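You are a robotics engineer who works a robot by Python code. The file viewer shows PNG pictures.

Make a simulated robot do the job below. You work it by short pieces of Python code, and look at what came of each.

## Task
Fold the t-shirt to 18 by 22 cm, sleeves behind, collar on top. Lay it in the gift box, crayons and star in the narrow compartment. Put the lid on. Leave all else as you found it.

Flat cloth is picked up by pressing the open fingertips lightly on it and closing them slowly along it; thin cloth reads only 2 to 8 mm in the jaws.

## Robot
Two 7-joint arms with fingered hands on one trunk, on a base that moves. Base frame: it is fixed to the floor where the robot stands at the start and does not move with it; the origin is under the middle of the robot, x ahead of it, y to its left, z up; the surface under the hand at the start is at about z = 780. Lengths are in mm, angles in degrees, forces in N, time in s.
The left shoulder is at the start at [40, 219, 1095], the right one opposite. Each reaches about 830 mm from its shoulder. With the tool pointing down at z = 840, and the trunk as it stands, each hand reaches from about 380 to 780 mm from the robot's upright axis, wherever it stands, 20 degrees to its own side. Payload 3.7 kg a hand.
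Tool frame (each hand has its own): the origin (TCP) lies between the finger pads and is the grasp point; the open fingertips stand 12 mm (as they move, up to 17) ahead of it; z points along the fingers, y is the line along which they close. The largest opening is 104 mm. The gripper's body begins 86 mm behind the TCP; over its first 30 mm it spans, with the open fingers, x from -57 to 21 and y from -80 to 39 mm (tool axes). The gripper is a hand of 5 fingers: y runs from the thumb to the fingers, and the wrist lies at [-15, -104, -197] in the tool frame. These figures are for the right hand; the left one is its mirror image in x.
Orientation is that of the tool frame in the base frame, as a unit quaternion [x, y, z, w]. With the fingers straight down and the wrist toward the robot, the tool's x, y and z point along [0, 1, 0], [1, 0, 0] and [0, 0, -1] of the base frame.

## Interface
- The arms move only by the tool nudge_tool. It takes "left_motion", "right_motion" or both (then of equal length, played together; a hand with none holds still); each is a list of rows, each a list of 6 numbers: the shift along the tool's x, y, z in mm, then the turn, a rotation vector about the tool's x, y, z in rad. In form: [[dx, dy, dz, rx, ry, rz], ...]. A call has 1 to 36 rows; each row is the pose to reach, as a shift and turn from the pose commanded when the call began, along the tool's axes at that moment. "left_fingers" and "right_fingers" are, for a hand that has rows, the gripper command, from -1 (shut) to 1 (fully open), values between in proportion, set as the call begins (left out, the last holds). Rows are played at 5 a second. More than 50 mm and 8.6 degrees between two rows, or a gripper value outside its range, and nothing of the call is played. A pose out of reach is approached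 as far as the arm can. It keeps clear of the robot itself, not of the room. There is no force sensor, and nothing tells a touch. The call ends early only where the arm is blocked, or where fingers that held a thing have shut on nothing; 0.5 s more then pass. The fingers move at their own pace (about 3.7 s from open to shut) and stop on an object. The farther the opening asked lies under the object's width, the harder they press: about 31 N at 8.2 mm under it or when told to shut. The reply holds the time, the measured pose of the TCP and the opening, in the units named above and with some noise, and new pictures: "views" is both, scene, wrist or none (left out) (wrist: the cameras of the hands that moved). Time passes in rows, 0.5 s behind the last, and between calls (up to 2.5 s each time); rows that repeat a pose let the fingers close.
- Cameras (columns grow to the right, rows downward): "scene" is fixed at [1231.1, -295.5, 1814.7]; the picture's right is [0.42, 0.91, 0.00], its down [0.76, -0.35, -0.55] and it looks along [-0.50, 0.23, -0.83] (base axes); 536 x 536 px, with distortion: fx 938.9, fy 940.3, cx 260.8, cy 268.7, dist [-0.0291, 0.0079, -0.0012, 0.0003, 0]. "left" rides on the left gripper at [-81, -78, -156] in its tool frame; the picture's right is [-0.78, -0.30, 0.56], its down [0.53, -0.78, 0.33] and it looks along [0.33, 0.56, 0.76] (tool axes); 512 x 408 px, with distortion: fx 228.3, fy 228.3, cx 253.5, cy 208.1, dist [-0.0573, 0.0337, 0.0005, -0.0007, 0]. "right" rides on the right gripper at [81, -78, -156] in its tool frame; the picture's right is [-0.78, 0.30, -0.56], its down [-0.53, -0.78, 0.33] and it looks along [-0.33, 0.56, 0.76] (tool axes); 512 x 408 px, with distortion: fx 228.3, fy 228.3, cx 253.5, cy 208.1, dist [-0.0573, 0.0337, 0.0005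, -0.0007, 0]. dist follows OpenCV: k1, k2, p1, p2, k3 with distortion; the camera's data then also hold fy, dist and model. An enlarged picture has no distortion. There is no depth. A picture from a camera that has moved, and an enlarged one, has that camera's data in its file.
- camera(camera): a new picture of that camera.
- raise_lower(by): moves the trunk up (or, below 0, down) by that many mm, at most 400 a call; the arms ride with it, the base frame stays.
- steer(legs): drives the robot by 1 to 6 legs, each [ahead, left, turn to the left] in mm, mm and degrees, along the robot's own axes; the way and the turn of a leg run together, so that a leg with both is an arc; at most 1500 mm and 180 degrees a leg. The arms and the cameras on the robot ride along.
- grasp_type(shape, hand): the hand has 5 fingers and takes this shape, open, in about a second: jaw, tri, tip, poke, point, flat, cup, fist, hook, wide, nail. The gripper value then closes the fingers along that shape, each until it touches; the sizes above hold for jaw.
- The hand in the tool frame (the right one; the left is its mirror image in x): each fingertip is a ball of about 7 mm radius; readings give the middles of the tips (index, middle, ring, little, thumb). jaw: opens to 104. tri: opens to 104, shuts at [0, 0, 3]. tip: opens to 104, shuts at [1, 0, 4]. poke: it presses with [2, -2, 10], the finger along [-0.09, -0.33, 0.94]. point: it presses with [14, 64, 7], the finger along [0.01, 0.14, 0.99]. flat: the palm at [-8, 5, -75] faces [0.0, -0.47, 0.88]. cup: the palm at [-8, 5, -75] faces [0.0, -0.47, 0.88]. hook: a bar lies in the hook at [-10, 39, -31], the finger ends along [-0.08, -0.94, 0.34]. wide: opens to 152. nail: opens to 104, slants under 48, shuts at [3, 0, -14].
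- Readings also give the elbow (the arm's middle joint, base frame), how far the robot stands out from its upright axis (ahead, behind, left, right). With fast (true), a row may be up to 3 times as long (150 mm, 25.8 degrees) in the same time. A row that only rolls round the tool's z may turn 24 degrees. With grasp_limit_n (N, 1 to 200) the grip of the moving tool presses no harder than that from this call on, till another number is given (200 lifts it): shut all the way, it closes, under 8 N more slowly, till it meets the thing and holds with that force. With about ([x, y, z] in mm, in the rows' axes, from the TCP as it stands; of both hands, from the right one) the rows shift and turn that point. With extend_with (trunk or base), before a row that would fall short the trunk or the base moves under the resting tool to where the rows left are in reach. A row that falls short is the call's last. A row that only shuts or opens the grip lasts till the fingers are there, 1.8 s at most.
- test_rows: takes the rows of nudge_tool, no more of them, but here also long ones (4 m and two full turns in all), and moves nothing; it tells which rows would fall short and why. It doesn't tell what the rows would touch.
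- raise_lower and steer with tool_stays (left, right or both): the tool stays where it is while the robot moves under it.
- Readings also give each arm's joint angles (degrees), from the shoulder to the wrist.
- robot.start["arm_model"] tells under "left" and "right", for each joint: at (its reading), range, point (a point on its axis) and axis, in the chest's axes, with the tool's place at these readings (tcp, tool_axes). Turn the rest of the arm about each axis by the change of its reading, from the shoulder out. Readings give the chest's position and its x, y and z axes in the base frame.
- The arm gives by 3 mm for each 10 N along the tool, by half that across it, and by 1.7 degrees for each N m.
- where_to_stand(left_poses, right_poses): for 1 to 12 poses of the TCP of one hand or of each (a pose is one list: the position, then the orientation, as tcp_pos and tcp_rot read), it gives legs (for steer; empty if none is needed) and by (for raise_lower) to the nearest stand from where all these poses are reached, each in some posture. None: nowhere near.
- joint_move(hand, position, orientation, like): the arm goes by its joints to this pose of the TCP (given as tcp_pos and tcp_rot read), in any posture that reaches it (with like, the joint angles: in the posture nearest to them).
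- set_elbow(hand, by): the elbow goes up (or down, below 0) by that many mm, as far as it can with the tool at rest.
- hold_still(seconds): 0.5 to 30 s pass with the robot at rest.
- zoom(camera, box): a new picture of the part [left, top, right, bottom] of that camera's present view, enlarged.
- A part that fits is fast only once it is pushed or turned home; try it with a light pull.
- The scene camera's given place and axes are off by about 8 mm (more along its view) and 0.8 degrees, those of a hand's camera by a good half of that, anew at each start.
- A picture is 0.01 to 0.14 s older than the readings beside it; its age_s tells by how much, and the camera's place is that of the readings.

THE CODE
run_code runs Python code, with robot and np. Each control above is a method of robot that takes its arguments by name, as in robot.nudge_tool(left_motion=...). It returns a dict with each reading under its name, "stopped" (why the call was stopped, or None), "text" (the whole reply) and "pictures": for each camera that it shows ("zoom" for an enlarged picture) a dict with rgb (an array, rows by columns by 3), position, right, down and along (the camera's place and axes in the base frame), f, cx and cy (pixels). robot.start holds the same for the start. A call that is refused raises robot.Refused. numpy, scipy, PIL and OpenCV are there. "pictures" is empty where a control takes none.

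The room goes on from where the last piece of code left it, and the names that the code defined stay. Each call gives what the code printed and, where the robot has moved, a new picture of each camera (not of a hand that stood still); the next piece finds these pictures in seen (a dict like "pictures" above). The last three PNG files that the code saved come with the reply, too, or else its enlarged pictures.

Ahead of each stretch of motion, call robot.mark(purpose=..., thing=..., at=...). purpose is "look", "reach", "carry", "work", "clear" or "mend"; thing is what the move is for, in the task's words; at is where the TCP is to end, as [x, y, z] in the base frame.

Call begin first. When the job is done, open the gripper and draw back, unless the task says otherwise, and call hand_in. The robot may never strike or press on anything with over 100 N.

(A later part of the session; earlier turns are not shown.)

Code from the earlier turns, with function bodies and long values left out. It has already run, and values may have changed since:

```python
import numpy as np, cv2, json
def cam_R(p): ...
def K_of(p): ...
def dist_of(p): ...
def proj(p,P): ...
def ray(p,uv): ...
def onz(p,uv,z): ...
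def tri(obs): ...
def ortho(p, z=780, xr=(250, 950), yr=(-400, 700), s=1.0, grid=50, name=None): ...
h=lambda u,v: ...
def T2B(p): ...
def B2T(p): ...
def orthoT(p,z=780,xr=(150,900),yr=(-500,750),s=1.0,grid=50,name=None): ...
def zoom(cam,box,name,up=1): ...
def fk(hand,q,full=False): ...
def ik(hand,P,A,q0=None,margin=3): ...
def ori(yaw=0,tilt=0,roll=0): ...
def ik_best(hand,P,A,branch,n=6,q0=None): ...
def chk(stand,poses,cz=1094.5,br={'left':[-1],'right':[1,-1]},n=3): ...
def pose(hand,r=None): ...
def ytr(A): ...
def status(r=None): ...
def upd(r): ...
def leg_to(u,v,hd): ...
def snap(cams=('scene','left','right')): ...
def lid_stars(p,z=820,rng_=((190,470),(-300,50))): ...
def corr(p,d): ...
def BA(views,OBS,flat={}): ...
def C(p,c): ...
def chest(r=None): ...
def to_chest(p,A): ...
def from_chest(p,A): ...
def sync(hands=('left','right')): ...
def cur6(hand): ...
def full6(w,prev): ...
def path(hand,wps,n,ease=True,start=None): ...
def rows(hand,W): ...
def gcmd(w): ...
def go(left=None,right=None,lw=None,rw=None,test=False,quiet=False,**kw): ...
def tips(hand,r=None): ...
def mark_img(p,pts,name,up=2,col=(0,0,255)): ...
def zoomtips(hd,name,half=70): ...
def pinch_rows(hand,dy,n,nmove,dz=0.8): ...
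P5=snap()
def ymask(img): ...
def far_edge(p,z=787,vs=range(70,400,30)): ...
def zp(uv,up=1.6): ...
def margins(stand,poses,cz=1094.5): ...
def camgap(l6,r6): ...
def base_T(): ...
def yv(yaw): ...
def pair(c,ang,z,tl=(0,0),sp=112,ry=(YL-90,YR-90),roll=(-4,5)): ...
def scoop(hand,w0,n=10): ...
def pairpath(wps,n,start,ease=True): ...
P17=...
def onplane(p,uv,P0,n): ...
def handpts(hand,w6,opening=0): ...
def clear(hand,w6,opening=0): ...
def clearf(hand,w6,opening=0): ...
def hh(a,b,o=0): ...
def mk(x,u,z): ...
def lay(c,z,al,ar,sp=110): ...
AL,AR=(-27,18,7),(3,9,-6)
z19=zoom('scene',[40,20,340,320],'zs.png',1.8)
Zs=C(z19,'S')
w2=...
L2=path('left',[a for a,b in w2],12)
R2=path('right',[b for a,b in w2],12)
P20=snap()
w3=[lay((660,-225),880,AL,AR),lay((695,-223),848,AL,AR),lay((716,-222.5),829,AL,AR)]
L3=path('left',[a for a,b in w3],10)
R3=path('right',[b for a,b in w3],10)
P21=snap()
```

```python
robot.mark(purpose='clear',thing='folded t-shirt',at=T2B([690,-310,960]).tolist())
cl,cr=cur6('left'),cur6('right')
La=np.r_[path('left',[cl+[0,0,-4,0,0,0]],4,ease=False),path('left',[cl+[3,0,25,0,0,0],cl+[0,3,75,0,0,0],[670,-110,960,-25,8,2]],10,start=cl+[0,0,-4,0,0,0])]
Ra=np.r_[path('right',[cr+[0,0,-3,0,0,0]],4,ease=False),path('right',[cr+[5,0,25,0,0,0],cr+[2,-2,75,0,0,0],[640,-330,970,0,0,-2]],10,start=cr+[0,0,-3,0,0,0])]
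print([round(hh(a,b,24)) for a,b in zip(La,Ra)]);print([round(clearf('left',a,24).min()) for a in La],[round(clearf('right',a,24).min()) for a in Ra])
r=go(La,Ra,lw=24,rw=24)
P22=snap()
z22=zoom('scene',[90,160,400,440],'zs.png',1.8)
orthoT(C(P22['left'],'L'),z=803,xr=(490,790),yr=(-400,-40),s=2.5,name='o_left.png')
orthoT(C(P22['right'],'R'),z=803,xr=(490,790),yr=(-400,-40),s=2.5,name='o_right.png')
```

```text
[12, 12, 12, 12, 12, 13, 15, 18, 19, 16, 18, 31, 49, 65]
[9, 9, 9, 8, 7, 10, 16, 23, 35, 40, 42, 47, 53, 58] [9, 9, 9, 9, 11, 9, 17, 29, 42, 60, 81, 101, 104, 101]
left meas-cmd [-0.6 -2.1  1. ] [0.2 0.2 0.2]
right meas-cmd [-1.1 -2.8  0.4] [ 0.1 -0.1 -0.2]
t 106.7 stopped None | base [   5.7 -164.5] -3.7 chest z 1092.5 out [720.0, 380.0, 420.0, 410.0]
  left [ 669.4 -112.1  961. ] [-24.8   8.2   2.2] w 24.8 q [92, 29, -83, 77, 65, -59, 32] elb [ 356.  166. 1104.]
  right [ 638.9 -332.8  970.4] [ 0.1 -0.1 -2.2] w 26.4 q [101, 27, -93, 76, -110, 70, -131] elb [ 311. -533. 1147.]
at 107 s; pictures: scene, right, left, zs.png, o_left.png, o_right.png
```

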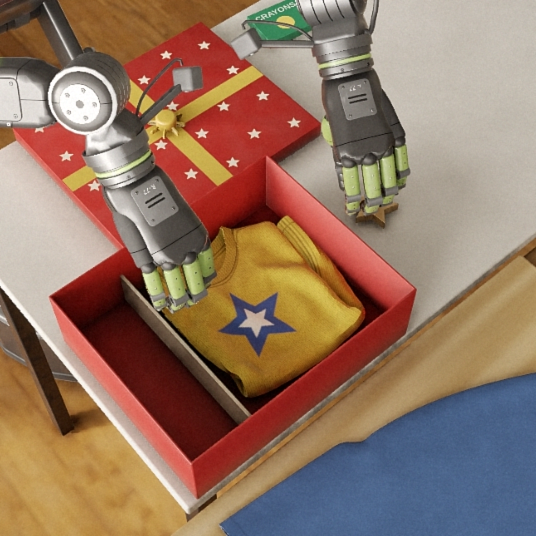

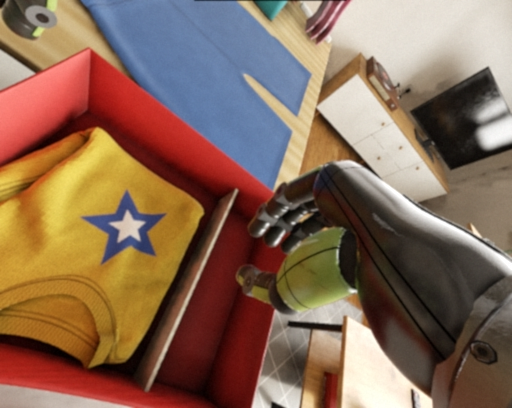

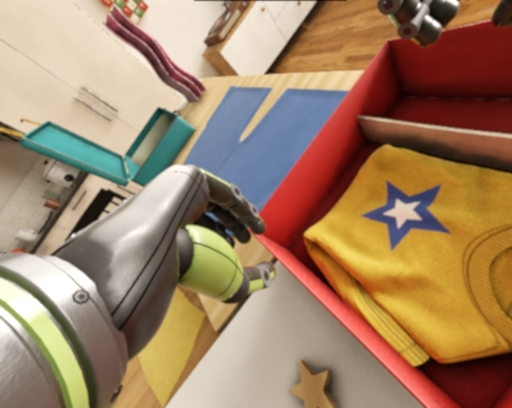

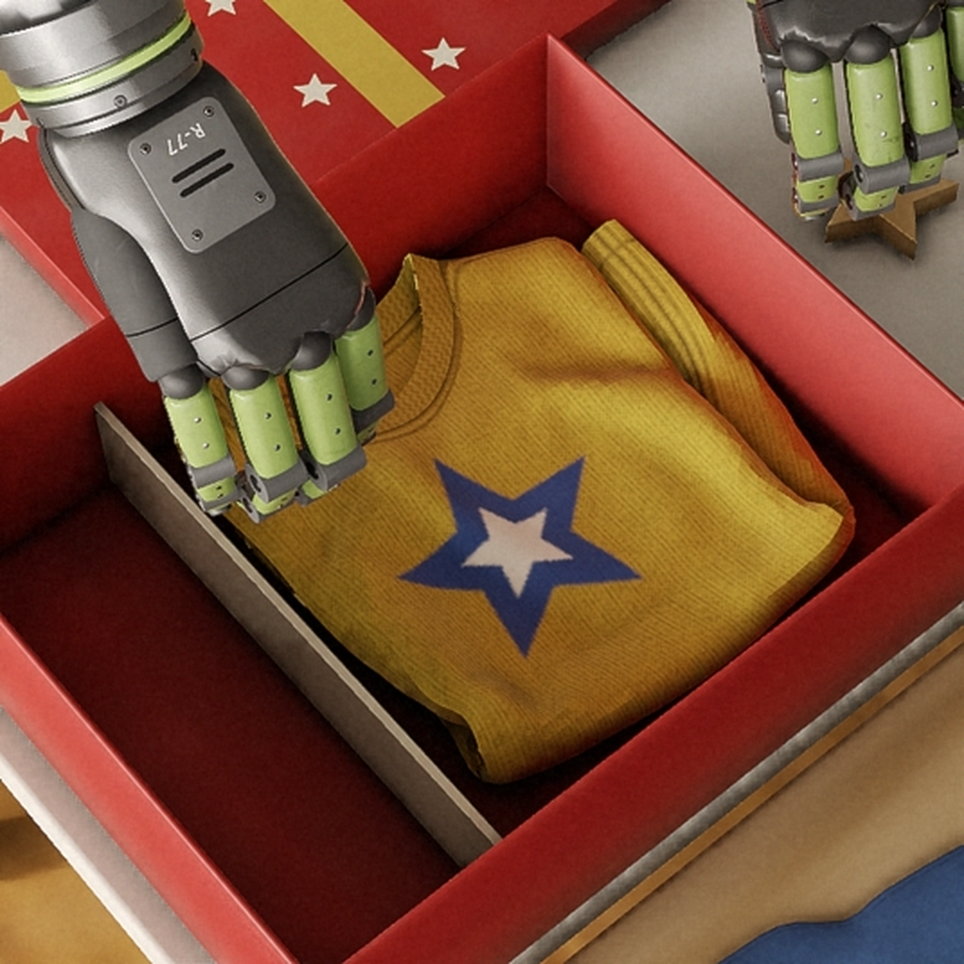

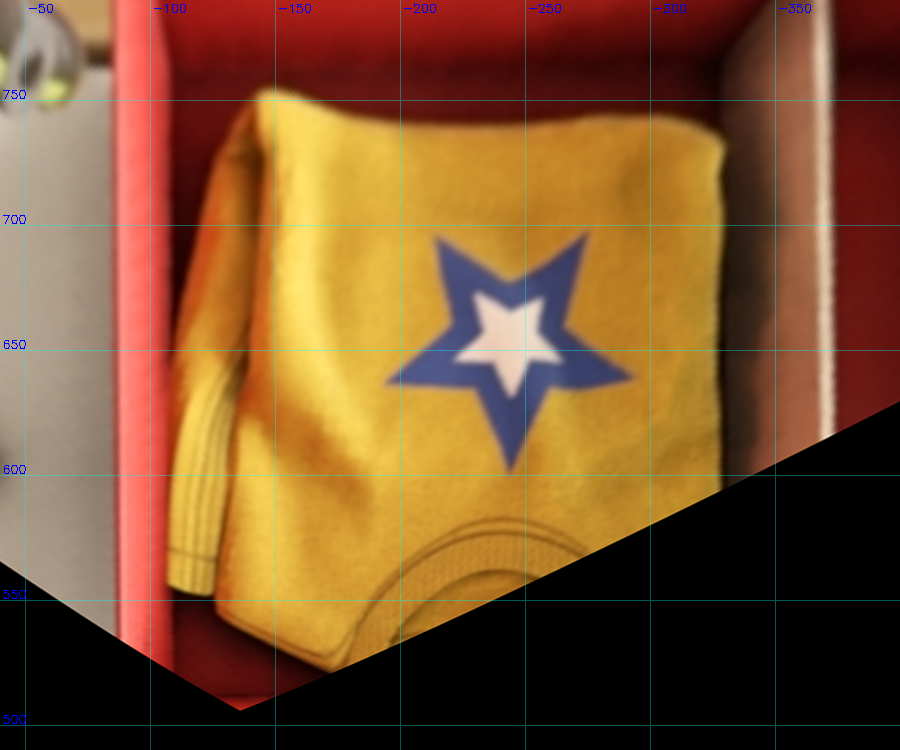

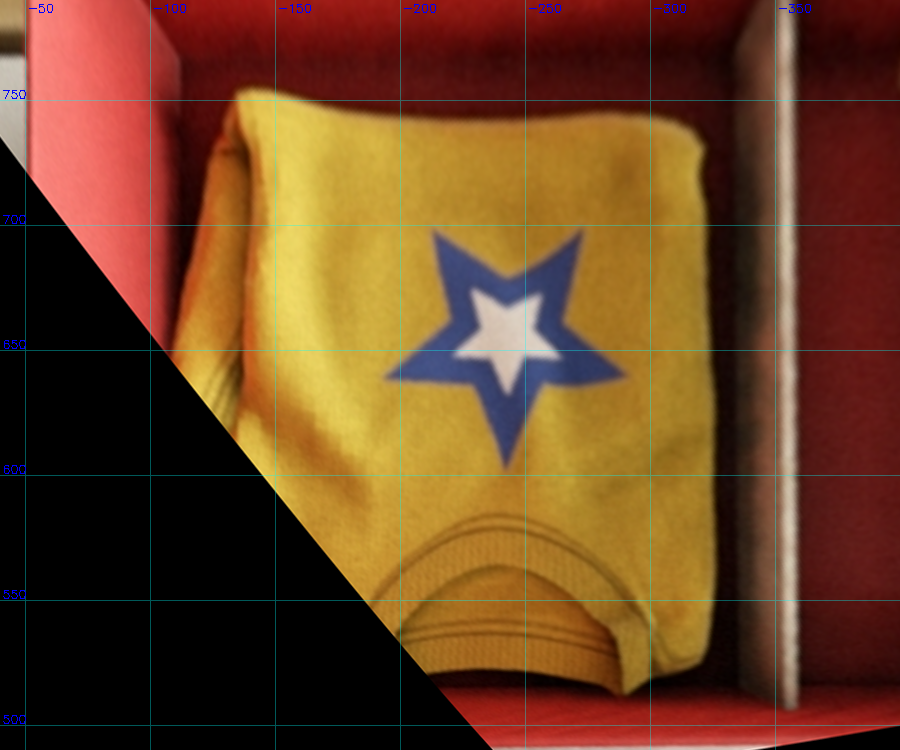

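```python
zs=zoom('scene',[255,200,375,320],'zs.png',1.8)
zl=zoom('left',[290,210,490,390],'zl.png',1.9)
zr=zoom('right',[0,110,220,390],'zr.png',1.9)
print(zs['rgb'].shape,zl['rgb'].shape,zr['rgb'].shape)
```

```text
(536, 536, 3) (410, 512, 3) (410, 512, 3)
at 107 s; pictures: zs.png, zl.png, zr.png
```

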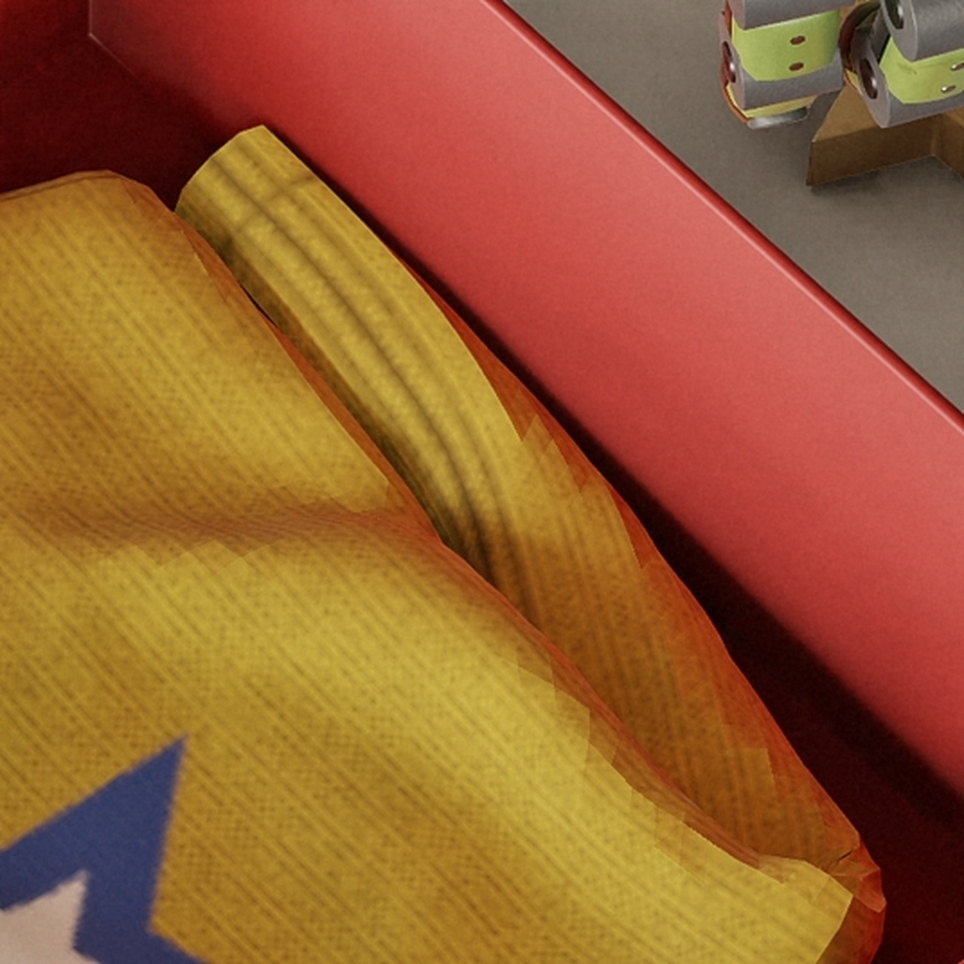

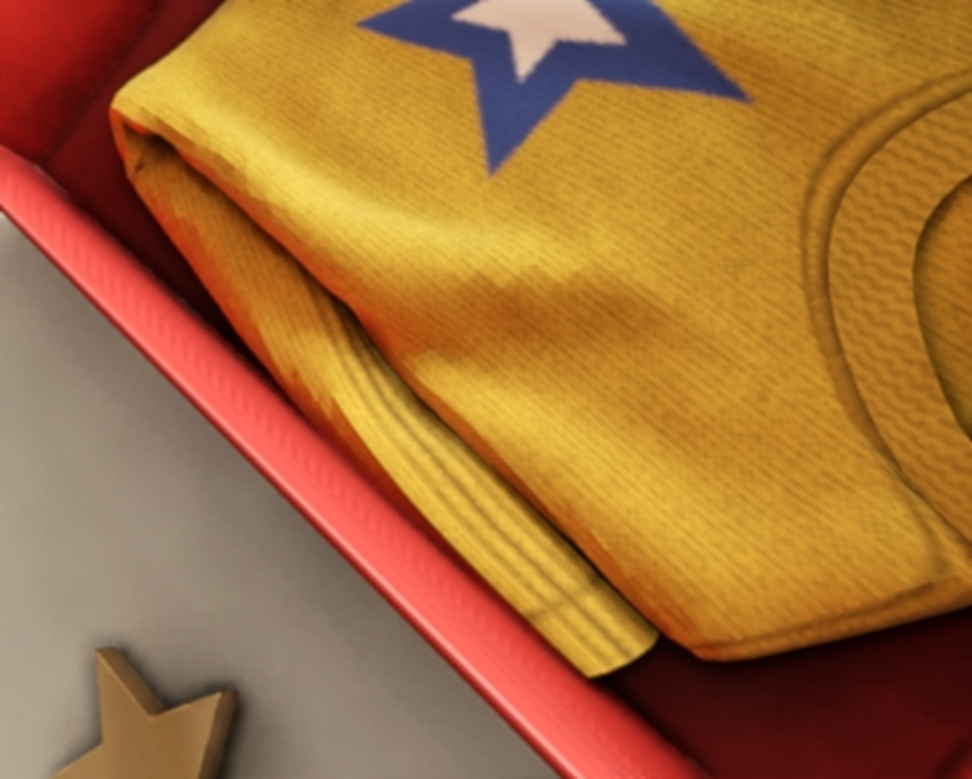

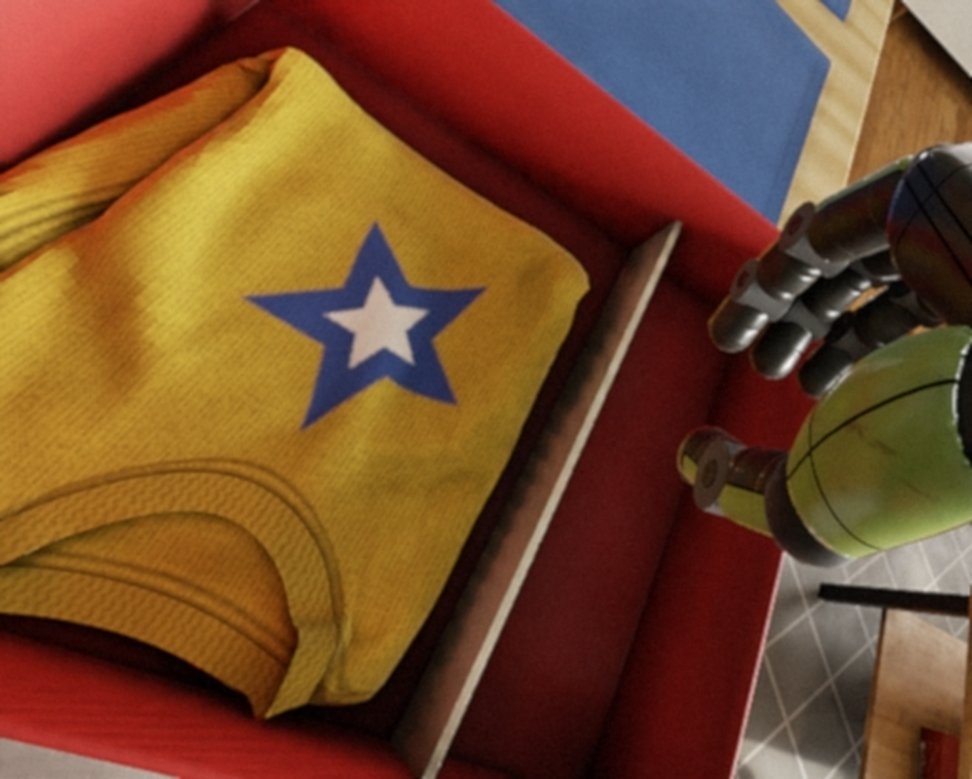

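```python
Zs,Zl,Zr,Z2=C(zs,'S'),C(zl,'L'),C(zr,'R'),C(z22,'S')
def T3(n,**o):
    m={'s':(Zs,1.8),'l':(Zl,1.9),'r':(Zr,1.9),'w':(Z2,1.8)}
    X,e=tri([(m[k][0],zp(uv,m[k][1])) for k,uv in o.items()]); print(n,B2T(X).round(1),e)
T3('strip end outer',s=(263,126),l=(590,677))
T3('strip seam/hem cross',s=(262,212),l=(562,602))
T3('shoulder L',s=(115,172),l=(705,658))
T3('closed L top',s=(853,897),l=(112,105),r=(290,48))
T3('closed L low',s=(860,845),l=(135,178))
T3('star tip L',s=(186,733),l=(491,177),r=(245,297))
T3('star tip near',w=(435,458),l=(752,101),r=(302,430))
T3('star far L',w=(642,578),l=(357,24),r=(375,220))
T3('star far R',w=(527,658),r=(488,287))
T3('star R',w=(397,578),r=(457,405))
T3('closed R',w=(482,772),r=(588,280))
for n,uv in [('neckR',(264,717)),('shR',(370,700)),('edgeR',(480,510))]: print(n,[B2T(onz(Zr,zp(uv,1.9),z_)).round() for z_ in (790,800)])
```

```text
strip end outer [ 556.4 -107.1  808.2] [0.8 0.8]
strip seam/hem cross [ 567.6 -115.9  804. ] [0.1 0.1]
shoulder L [ 544.4 -127.5  801.1] [0.4 0.4]
closed L top [ 735.2 -144.   828.3] [0.5 1.3 1.3]
closed L low [ 721.4 -127.8  809. ] [0.8 0.8]
star tip L [ 636.8 -193.   804.9] [1.1 1.5 1.7]
star tip near [ 600.3 -241.9  808.8] [0.8 1.1 1.1]
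star far L [ 695.3 -213.1  806.1] [0.4 1.6 1.4]
star far R [ 695.5 -272.7  811.4] [0.6 0.6]
star R [ 636.7 -289.6  814. ] [0.3 0.3]
closed R [ 725.4 -316.6  818. ] [1.8 1.8]
neckR [array([ 510., -291.,  790.]), array([ 511., -290.,  800.])]
shR [array([ 524., -324.,  790.]), array([ 525., -322.,  800.])]
edgeR [array([ 604., -328.,  790.]), array([ 603., -326.,  800.])]
at 107 s; pictures: none, as the robot has not moved
```

```python
zst=zoom('scene',[330,165,420,255],'zs.png',1.5)
zc=zoom('scene',[238,0,328,70],'zc.png',1.5)
orthoT(C(P17['scene'],'S'),z=794,xr=(560,665),yr=(-55,55),s=7,grid=10,name='o_star.png')
def crT(p,z,name): orthoT(p,z=z,xr=(190,310),yr=(75,215),s=6,grid=10,name=name)
crT(C(P17['scene'],'S'),798,'o_c1.png');crT(C(P5['right'],'R'),798,'o_c2.png')
```

```text
at 107 s; pictures: o_star.png, o_c1.png, o_c2.png
```

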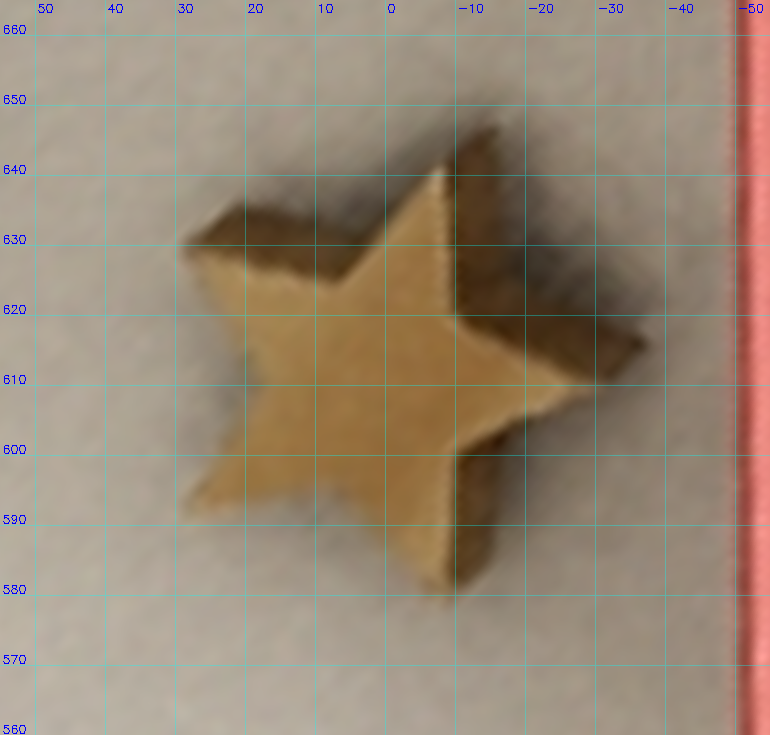

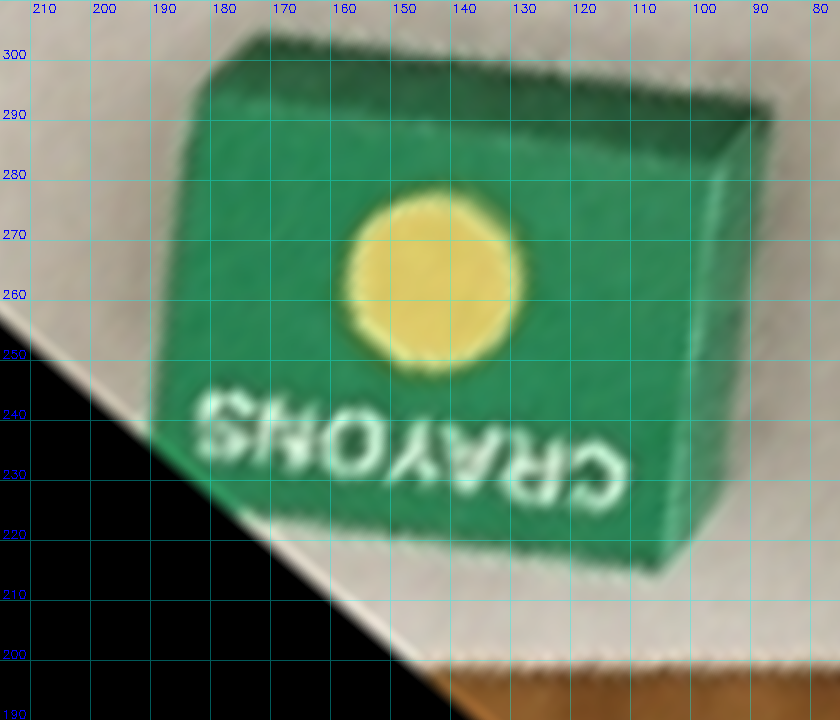

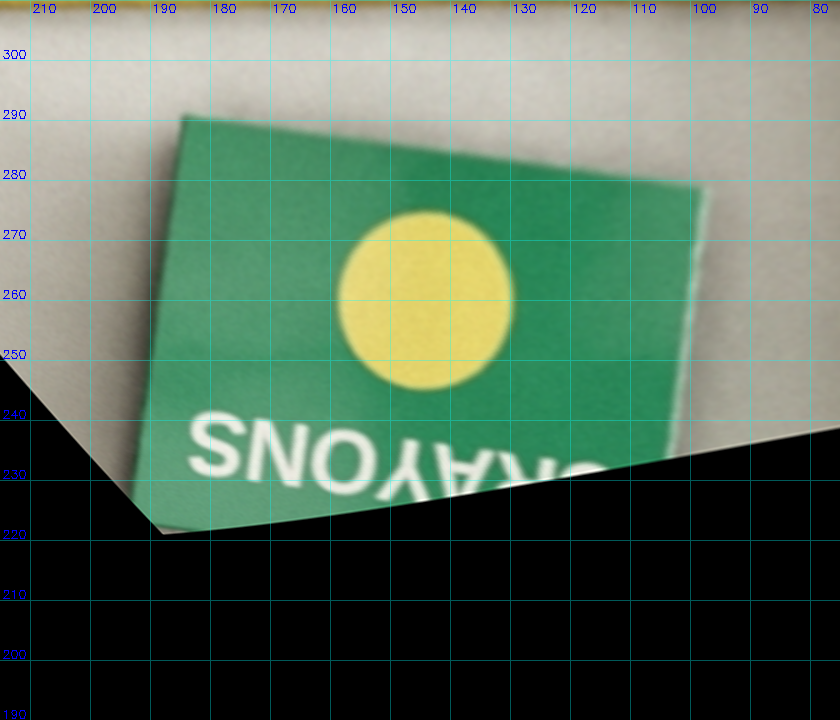

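```python
sync()
robot.mark(purpose='mend',thing='folded t-shirt, loose left edge',at=T2B([648,-180,804]).tolist())
La=path('left',[[630,-30,945,-8,3,0],[611,8,900,0,0,0]],13)
Ra=path('right',[[645,-250,930,0,1,0],[648,-214,860,0,1,0],[648,-212,806,0,1,0]],13)
print([round(hh(a,b,70)) for a,b in zip(La,Ra)],[round(clearf('right',a,90).min()) for a in Ra],clearf('right',[648,-175,803,0,1,0],90).round())
r=go(La,Ra,lw=48,rw=86)
print(tips('right').round(1))
z23=zoom('scene',[90,160,400,440],'zs.png',1.8)
```

```text
[58, 50, 42, 35, 31, 30, 33, 42, 52, 62, 69, 76, 81] [97, 94, 90, 86, 80, 75, 70, 66, 63, 62, 58, 55, 53] [ 53.  63.  43. 196. 104.]
left meas-cmd [-0.   0.5 -0.4] [-0.3 -0.3 -0.1]
right meas-cmd [1.2 1.9 0.5] [0.1 0.1 0.4]
t 110.3 stopped None | base [   5.7 -164.5] -3.7 chest z 1092.5 out [720.0, 380.0, 500.0, 320.0]
  left [611.    8.5 899.6] [-0.3 -0.3 -0.1] w 47.9 q [89, 45, -88, 94, 59, -70, 57] elb [ 310.  244. 1090.]
  right [ 649.2 -210.1  806.5] [0.1 1.1 0.4] w 84.5 q [85, 9, -100, 64, -124, 57, -114] elb [ 345. -441. 1064.]
[[ 699.3 -204.1  802.7]
 [ 699.6 -220.8  803.6]
 [ 700.6 -238.2  807.4]
 [ 698.6 -253.4  823.3]
 [ 598.1 -210.1  801.9]]
at 110 s; pictures: scene, right, left, zs.png
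```

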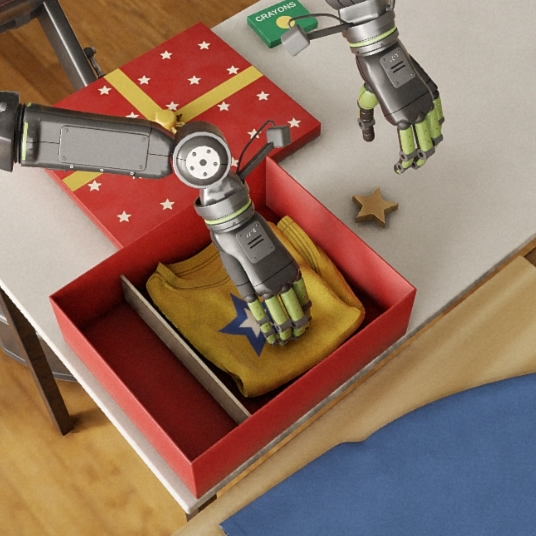

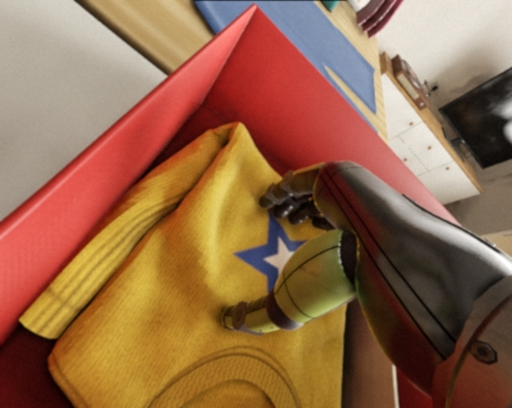

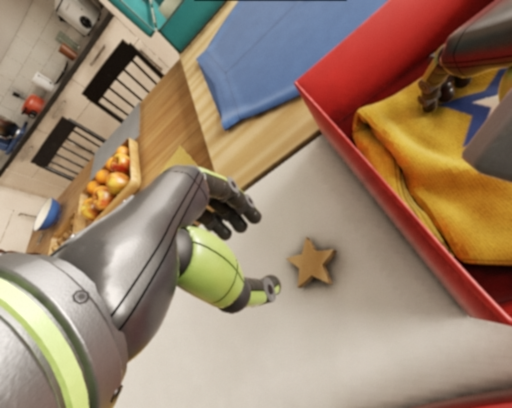

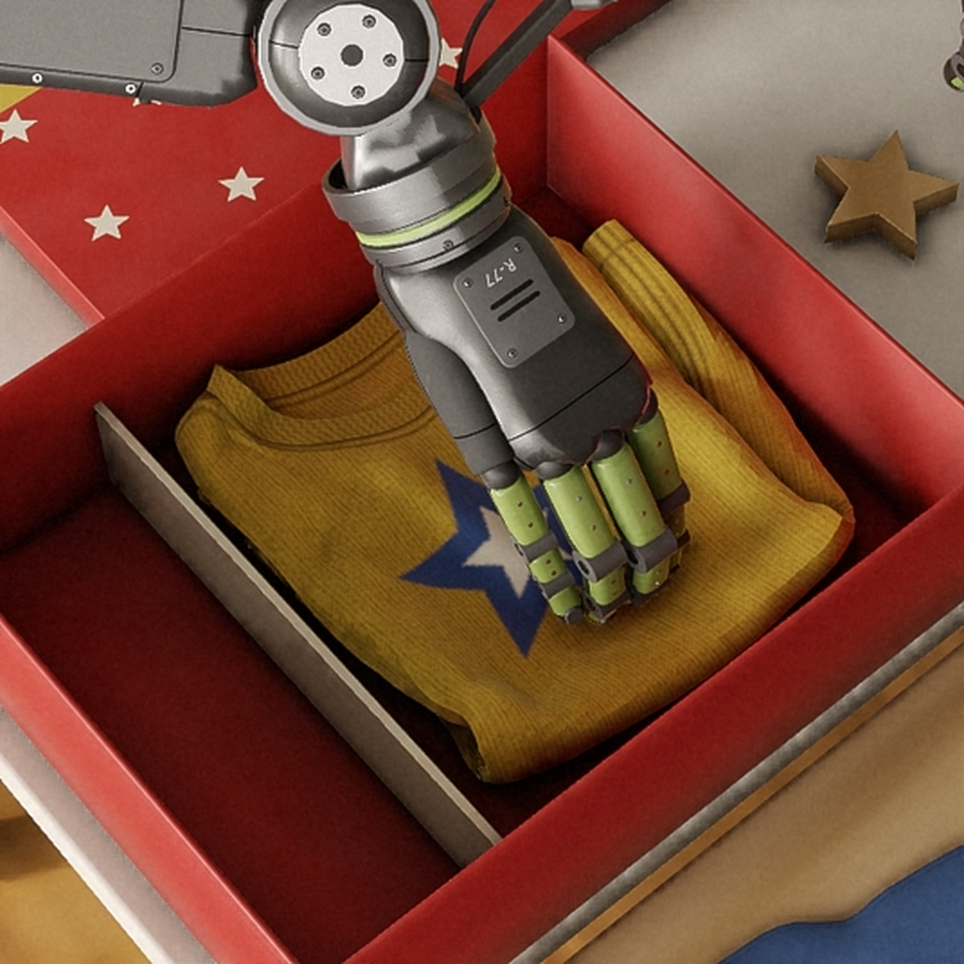

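```python
A=np.r_[path('right',[[648,-212,800]],2,ease=False),path('right',[[650,-196,800]],5,start=[648,-212,800,0,1,0])]
r=go(None,A)
print(tips('right').round(1))
z24=zoom('scene',[90,160,400,440],'zs.png',1.8)
P24=snap(); orthoT(C(P24['right'],'R'),z=803,xr=(490,790),yr=(-400,-40),s=2.5,name='o_right.png')
```

```text
right meas-cmd [-0.4  2.3  2.3] [ 0.1 -0.1  0.4]
t 112.2 stopped None | base [   5.7 -164.5] -3.7 chest z 1092.4 out [720.0, 380.0, 500.0, 300.0]
  left [610.6   8.4 900.1] [-0.3 -0.3 -0.1] w 47.9 q [89, 45, -88, 94, 59, -70, 57] elb [ 311.  243. 1090.]
  right [ 649.6 -193.7  802.3] [0.1 0.9 0.4] w 84.5 q [85, 6, -100, 61, -124, 57, -114] elb [ 346. -423. 1060.]
[[ 694.2 -187.7  798. ]
 [ 696.9 -204.2  798.1]
 [ 692.8 -220.2  803.5]
 [ 694.9 -236.9  815.5]
 [ 603.7 -196.2  797.8]]
at 112 s; pictures: scene, right, zs.png, o_right.png
```

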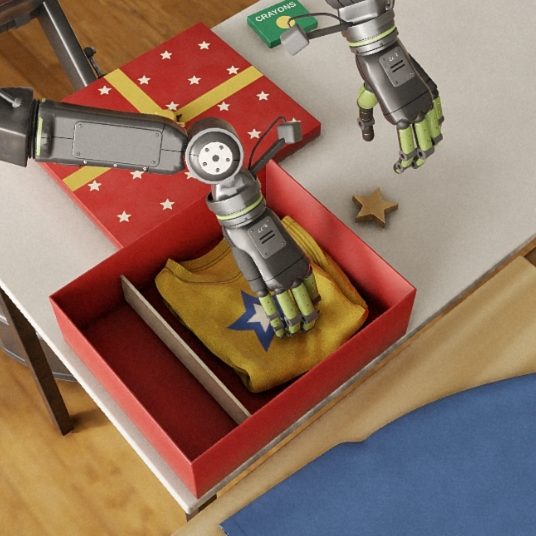

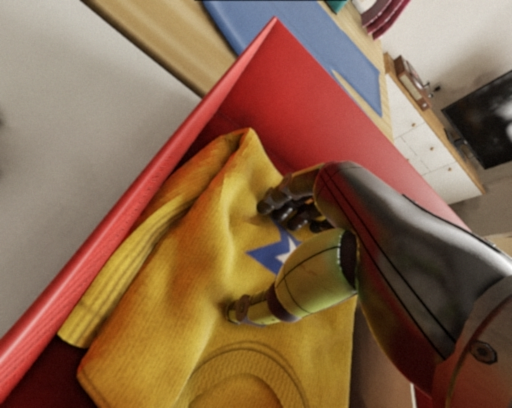

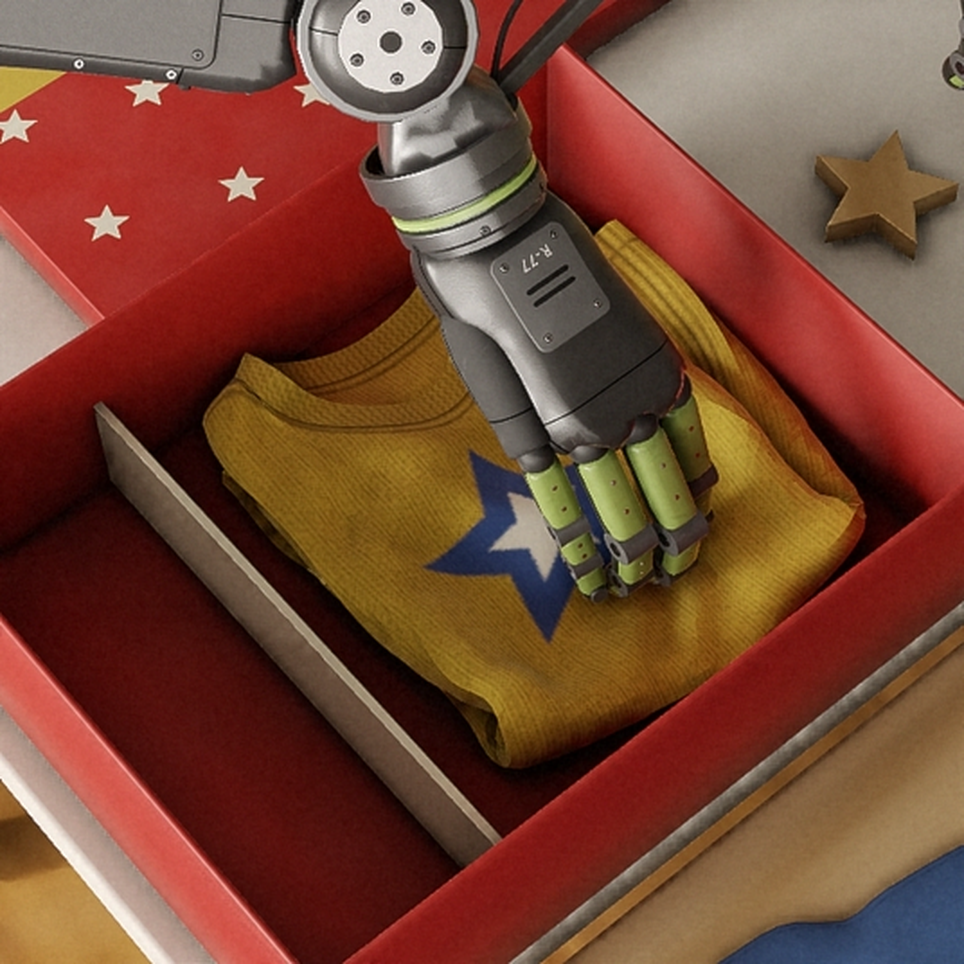

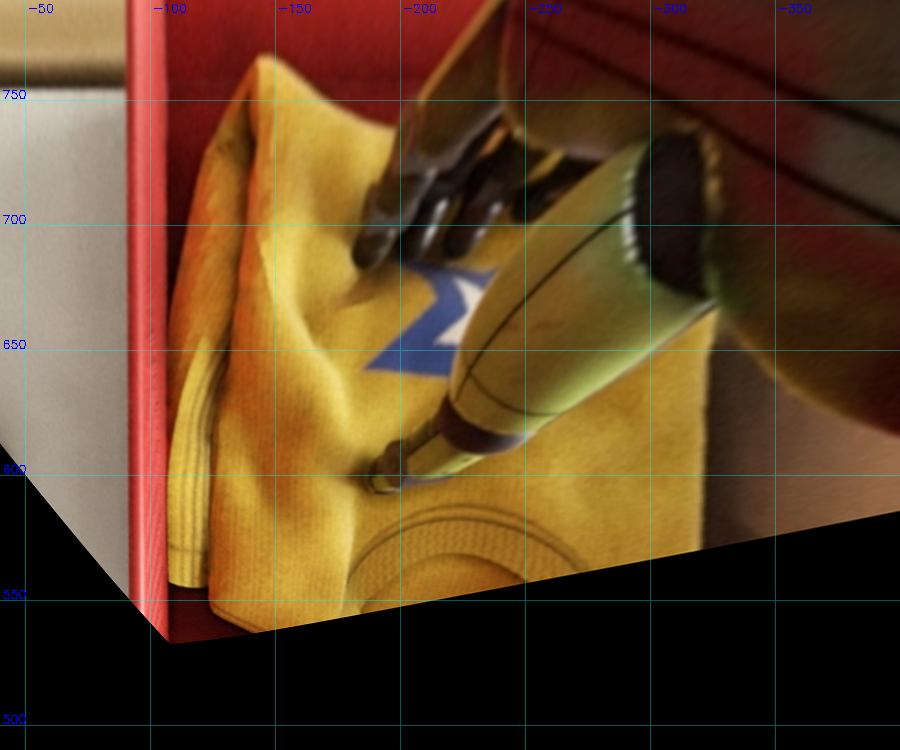

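```python
r=go(None,path('right',[[650,-177,800.5]],6))
z25=zoom('scene',[90,160,400,440],'zs.png',1.8)
P25=snap(); orthoT(C(P25['right'],'R'),z=805,xr=(490,790),yr=(-400,-40),s=2.5,name='o_right.png')
zl=zoom('left',[340,30,512,290],'zl.png',1.9)
```

```text
right meas-cmd [0.9 1.9 1.6] [ 0.1 -0.   0.4]
t 113.8 stopped None | base [   5.7 -164.5] -3.7 chest z 1092.5 out [720.0, 380.0, 500.0, 290.0]
  left [611.7   7.8 899.6] [-0.4 -0.3 -0.1] w 47.9 q [89, 45, -88, 94, 59, -70, 57] elb [ 311.  242. 1090.]
  right [ 650.9 -175.1  802.1] [0.1 1.  0.4] w 79.9 q [84, 3, -100, 58, -124, 57, -114] elb [ 348. -406. 1059.]
at 114 s; pictures: scene, right, zs.png, o_right.png, zl.png
```

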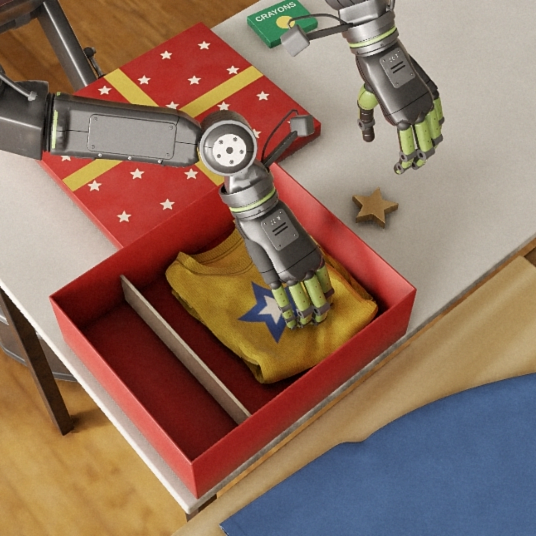

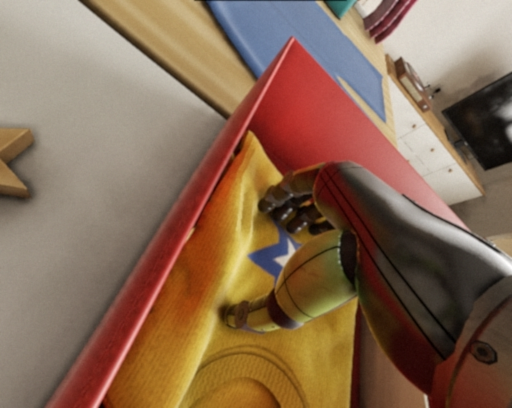

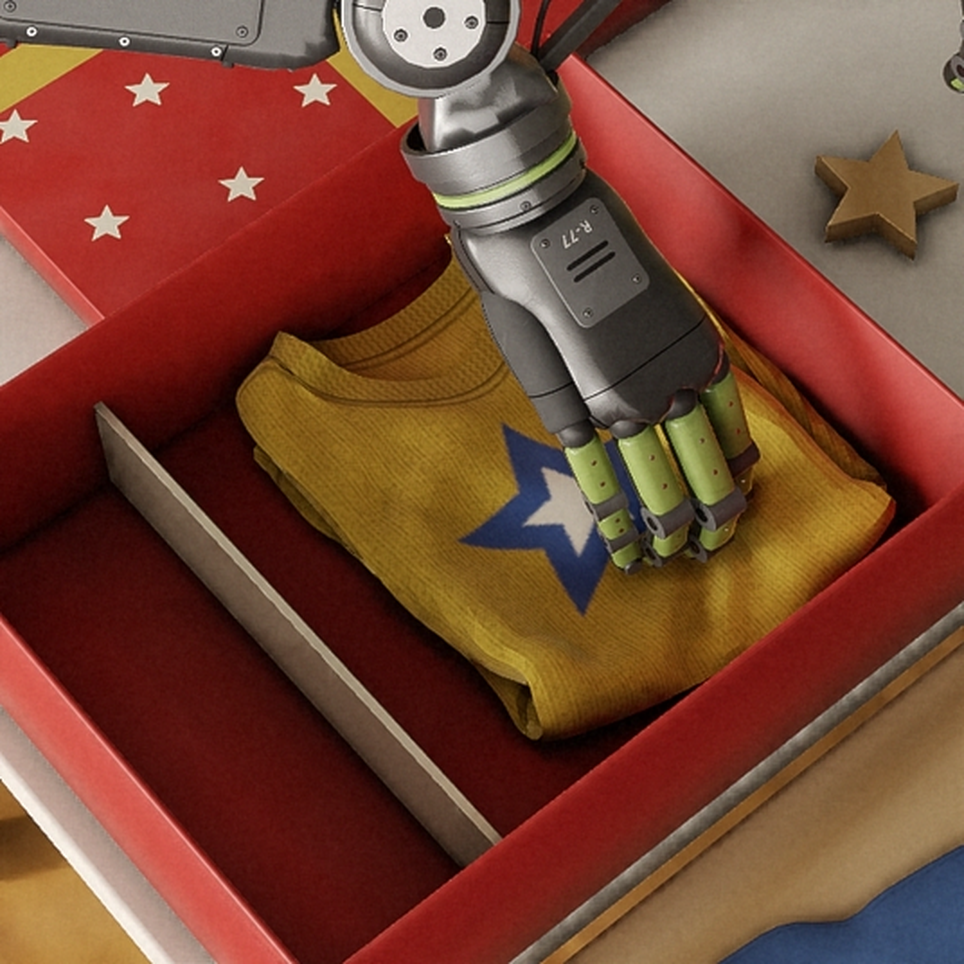

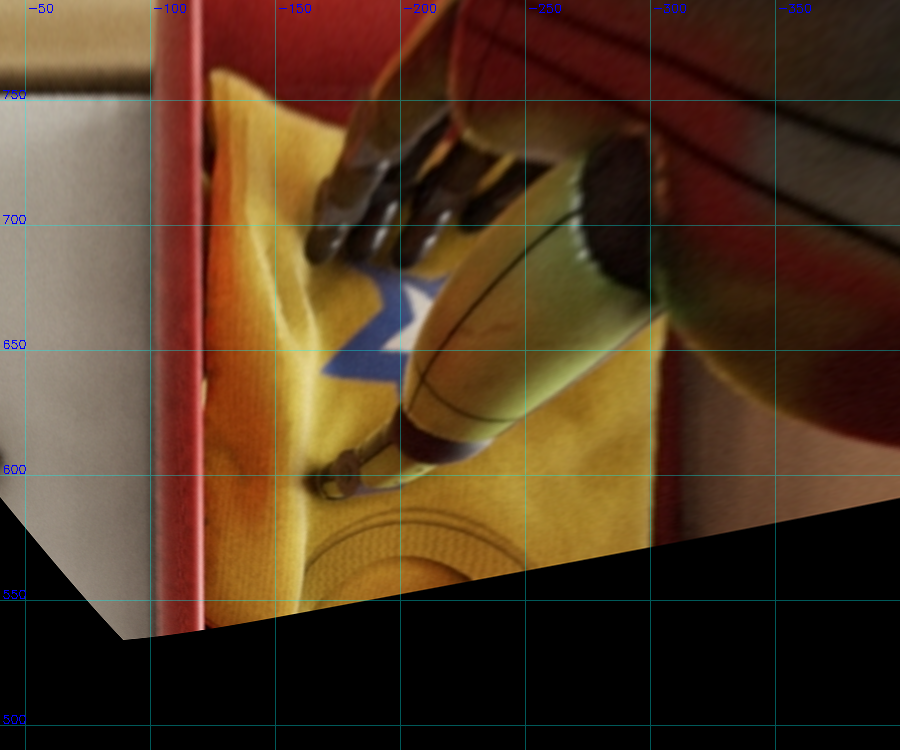

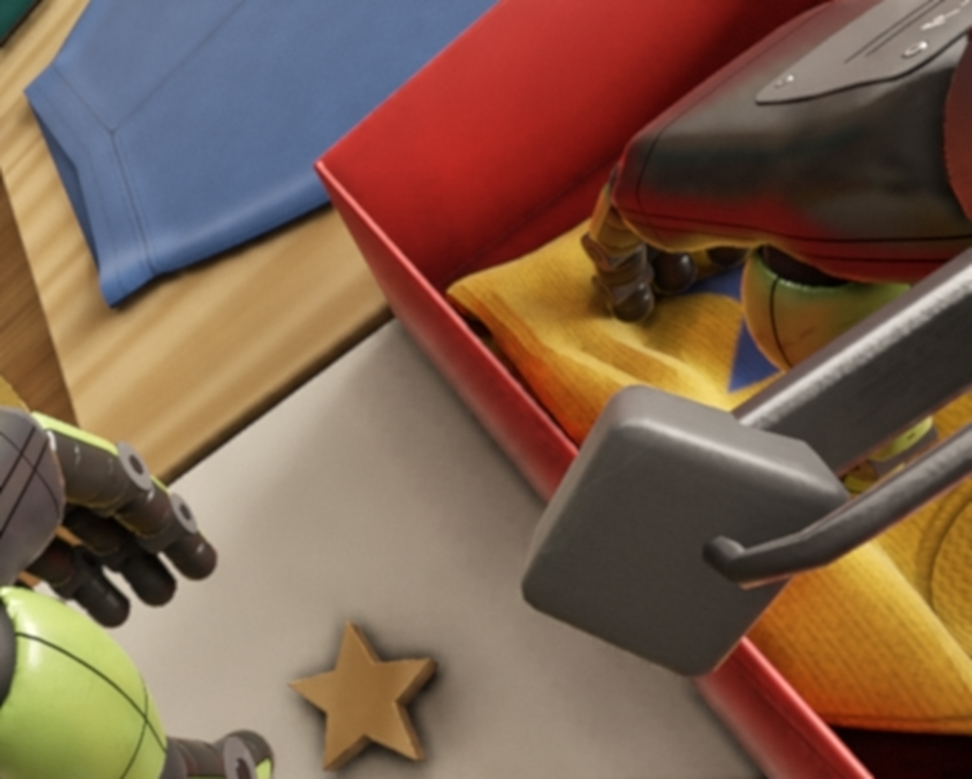

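```python
robot.mark(purpose='clear',thing='folded t-shirt',at=T2B([590,-300,985]).tolist())
r=go(None,path('right',[[650,-178,830],[635,-220,915],[590,-300,985,0,0,0]],10))
P26=snap()
z26=zoom('scene',[90,160,400,440],'zs.png',1.8)
orthoT(C(P26['right'],'R'),z=803,xr=(490,790),yr=(-400,-40),s=2.5,name='o_right.png')
zr=zoom('right',[0,40,260,340],'zr.png',1.9)
```

```text
right meas-cmd [-0.1  0.2  0.7] [0.2 0.1 0.4]
t 116.2 stopped None | base [   5.7 -164.5] -3.7 chest z 1092.3 out [670.0, 380.0, 500.0, 420.0]
  left [611.4   7.1 899.9] [-0.4 -0.3 -0.1] w 47.9 q [89, 45, -88, 94, 59, -70, 57] elb [ 311.  242. 1090.]
  right [ 589.9 -299.8  985.7] [0.2 0.1 0.4] w 85.8 q [103, 30, -92, 89, -110, 74, -121] elb [ 302. -546. 1158.]
at 116 s; pictures: scene, right, zs.png, o_right.png, zr.png
```

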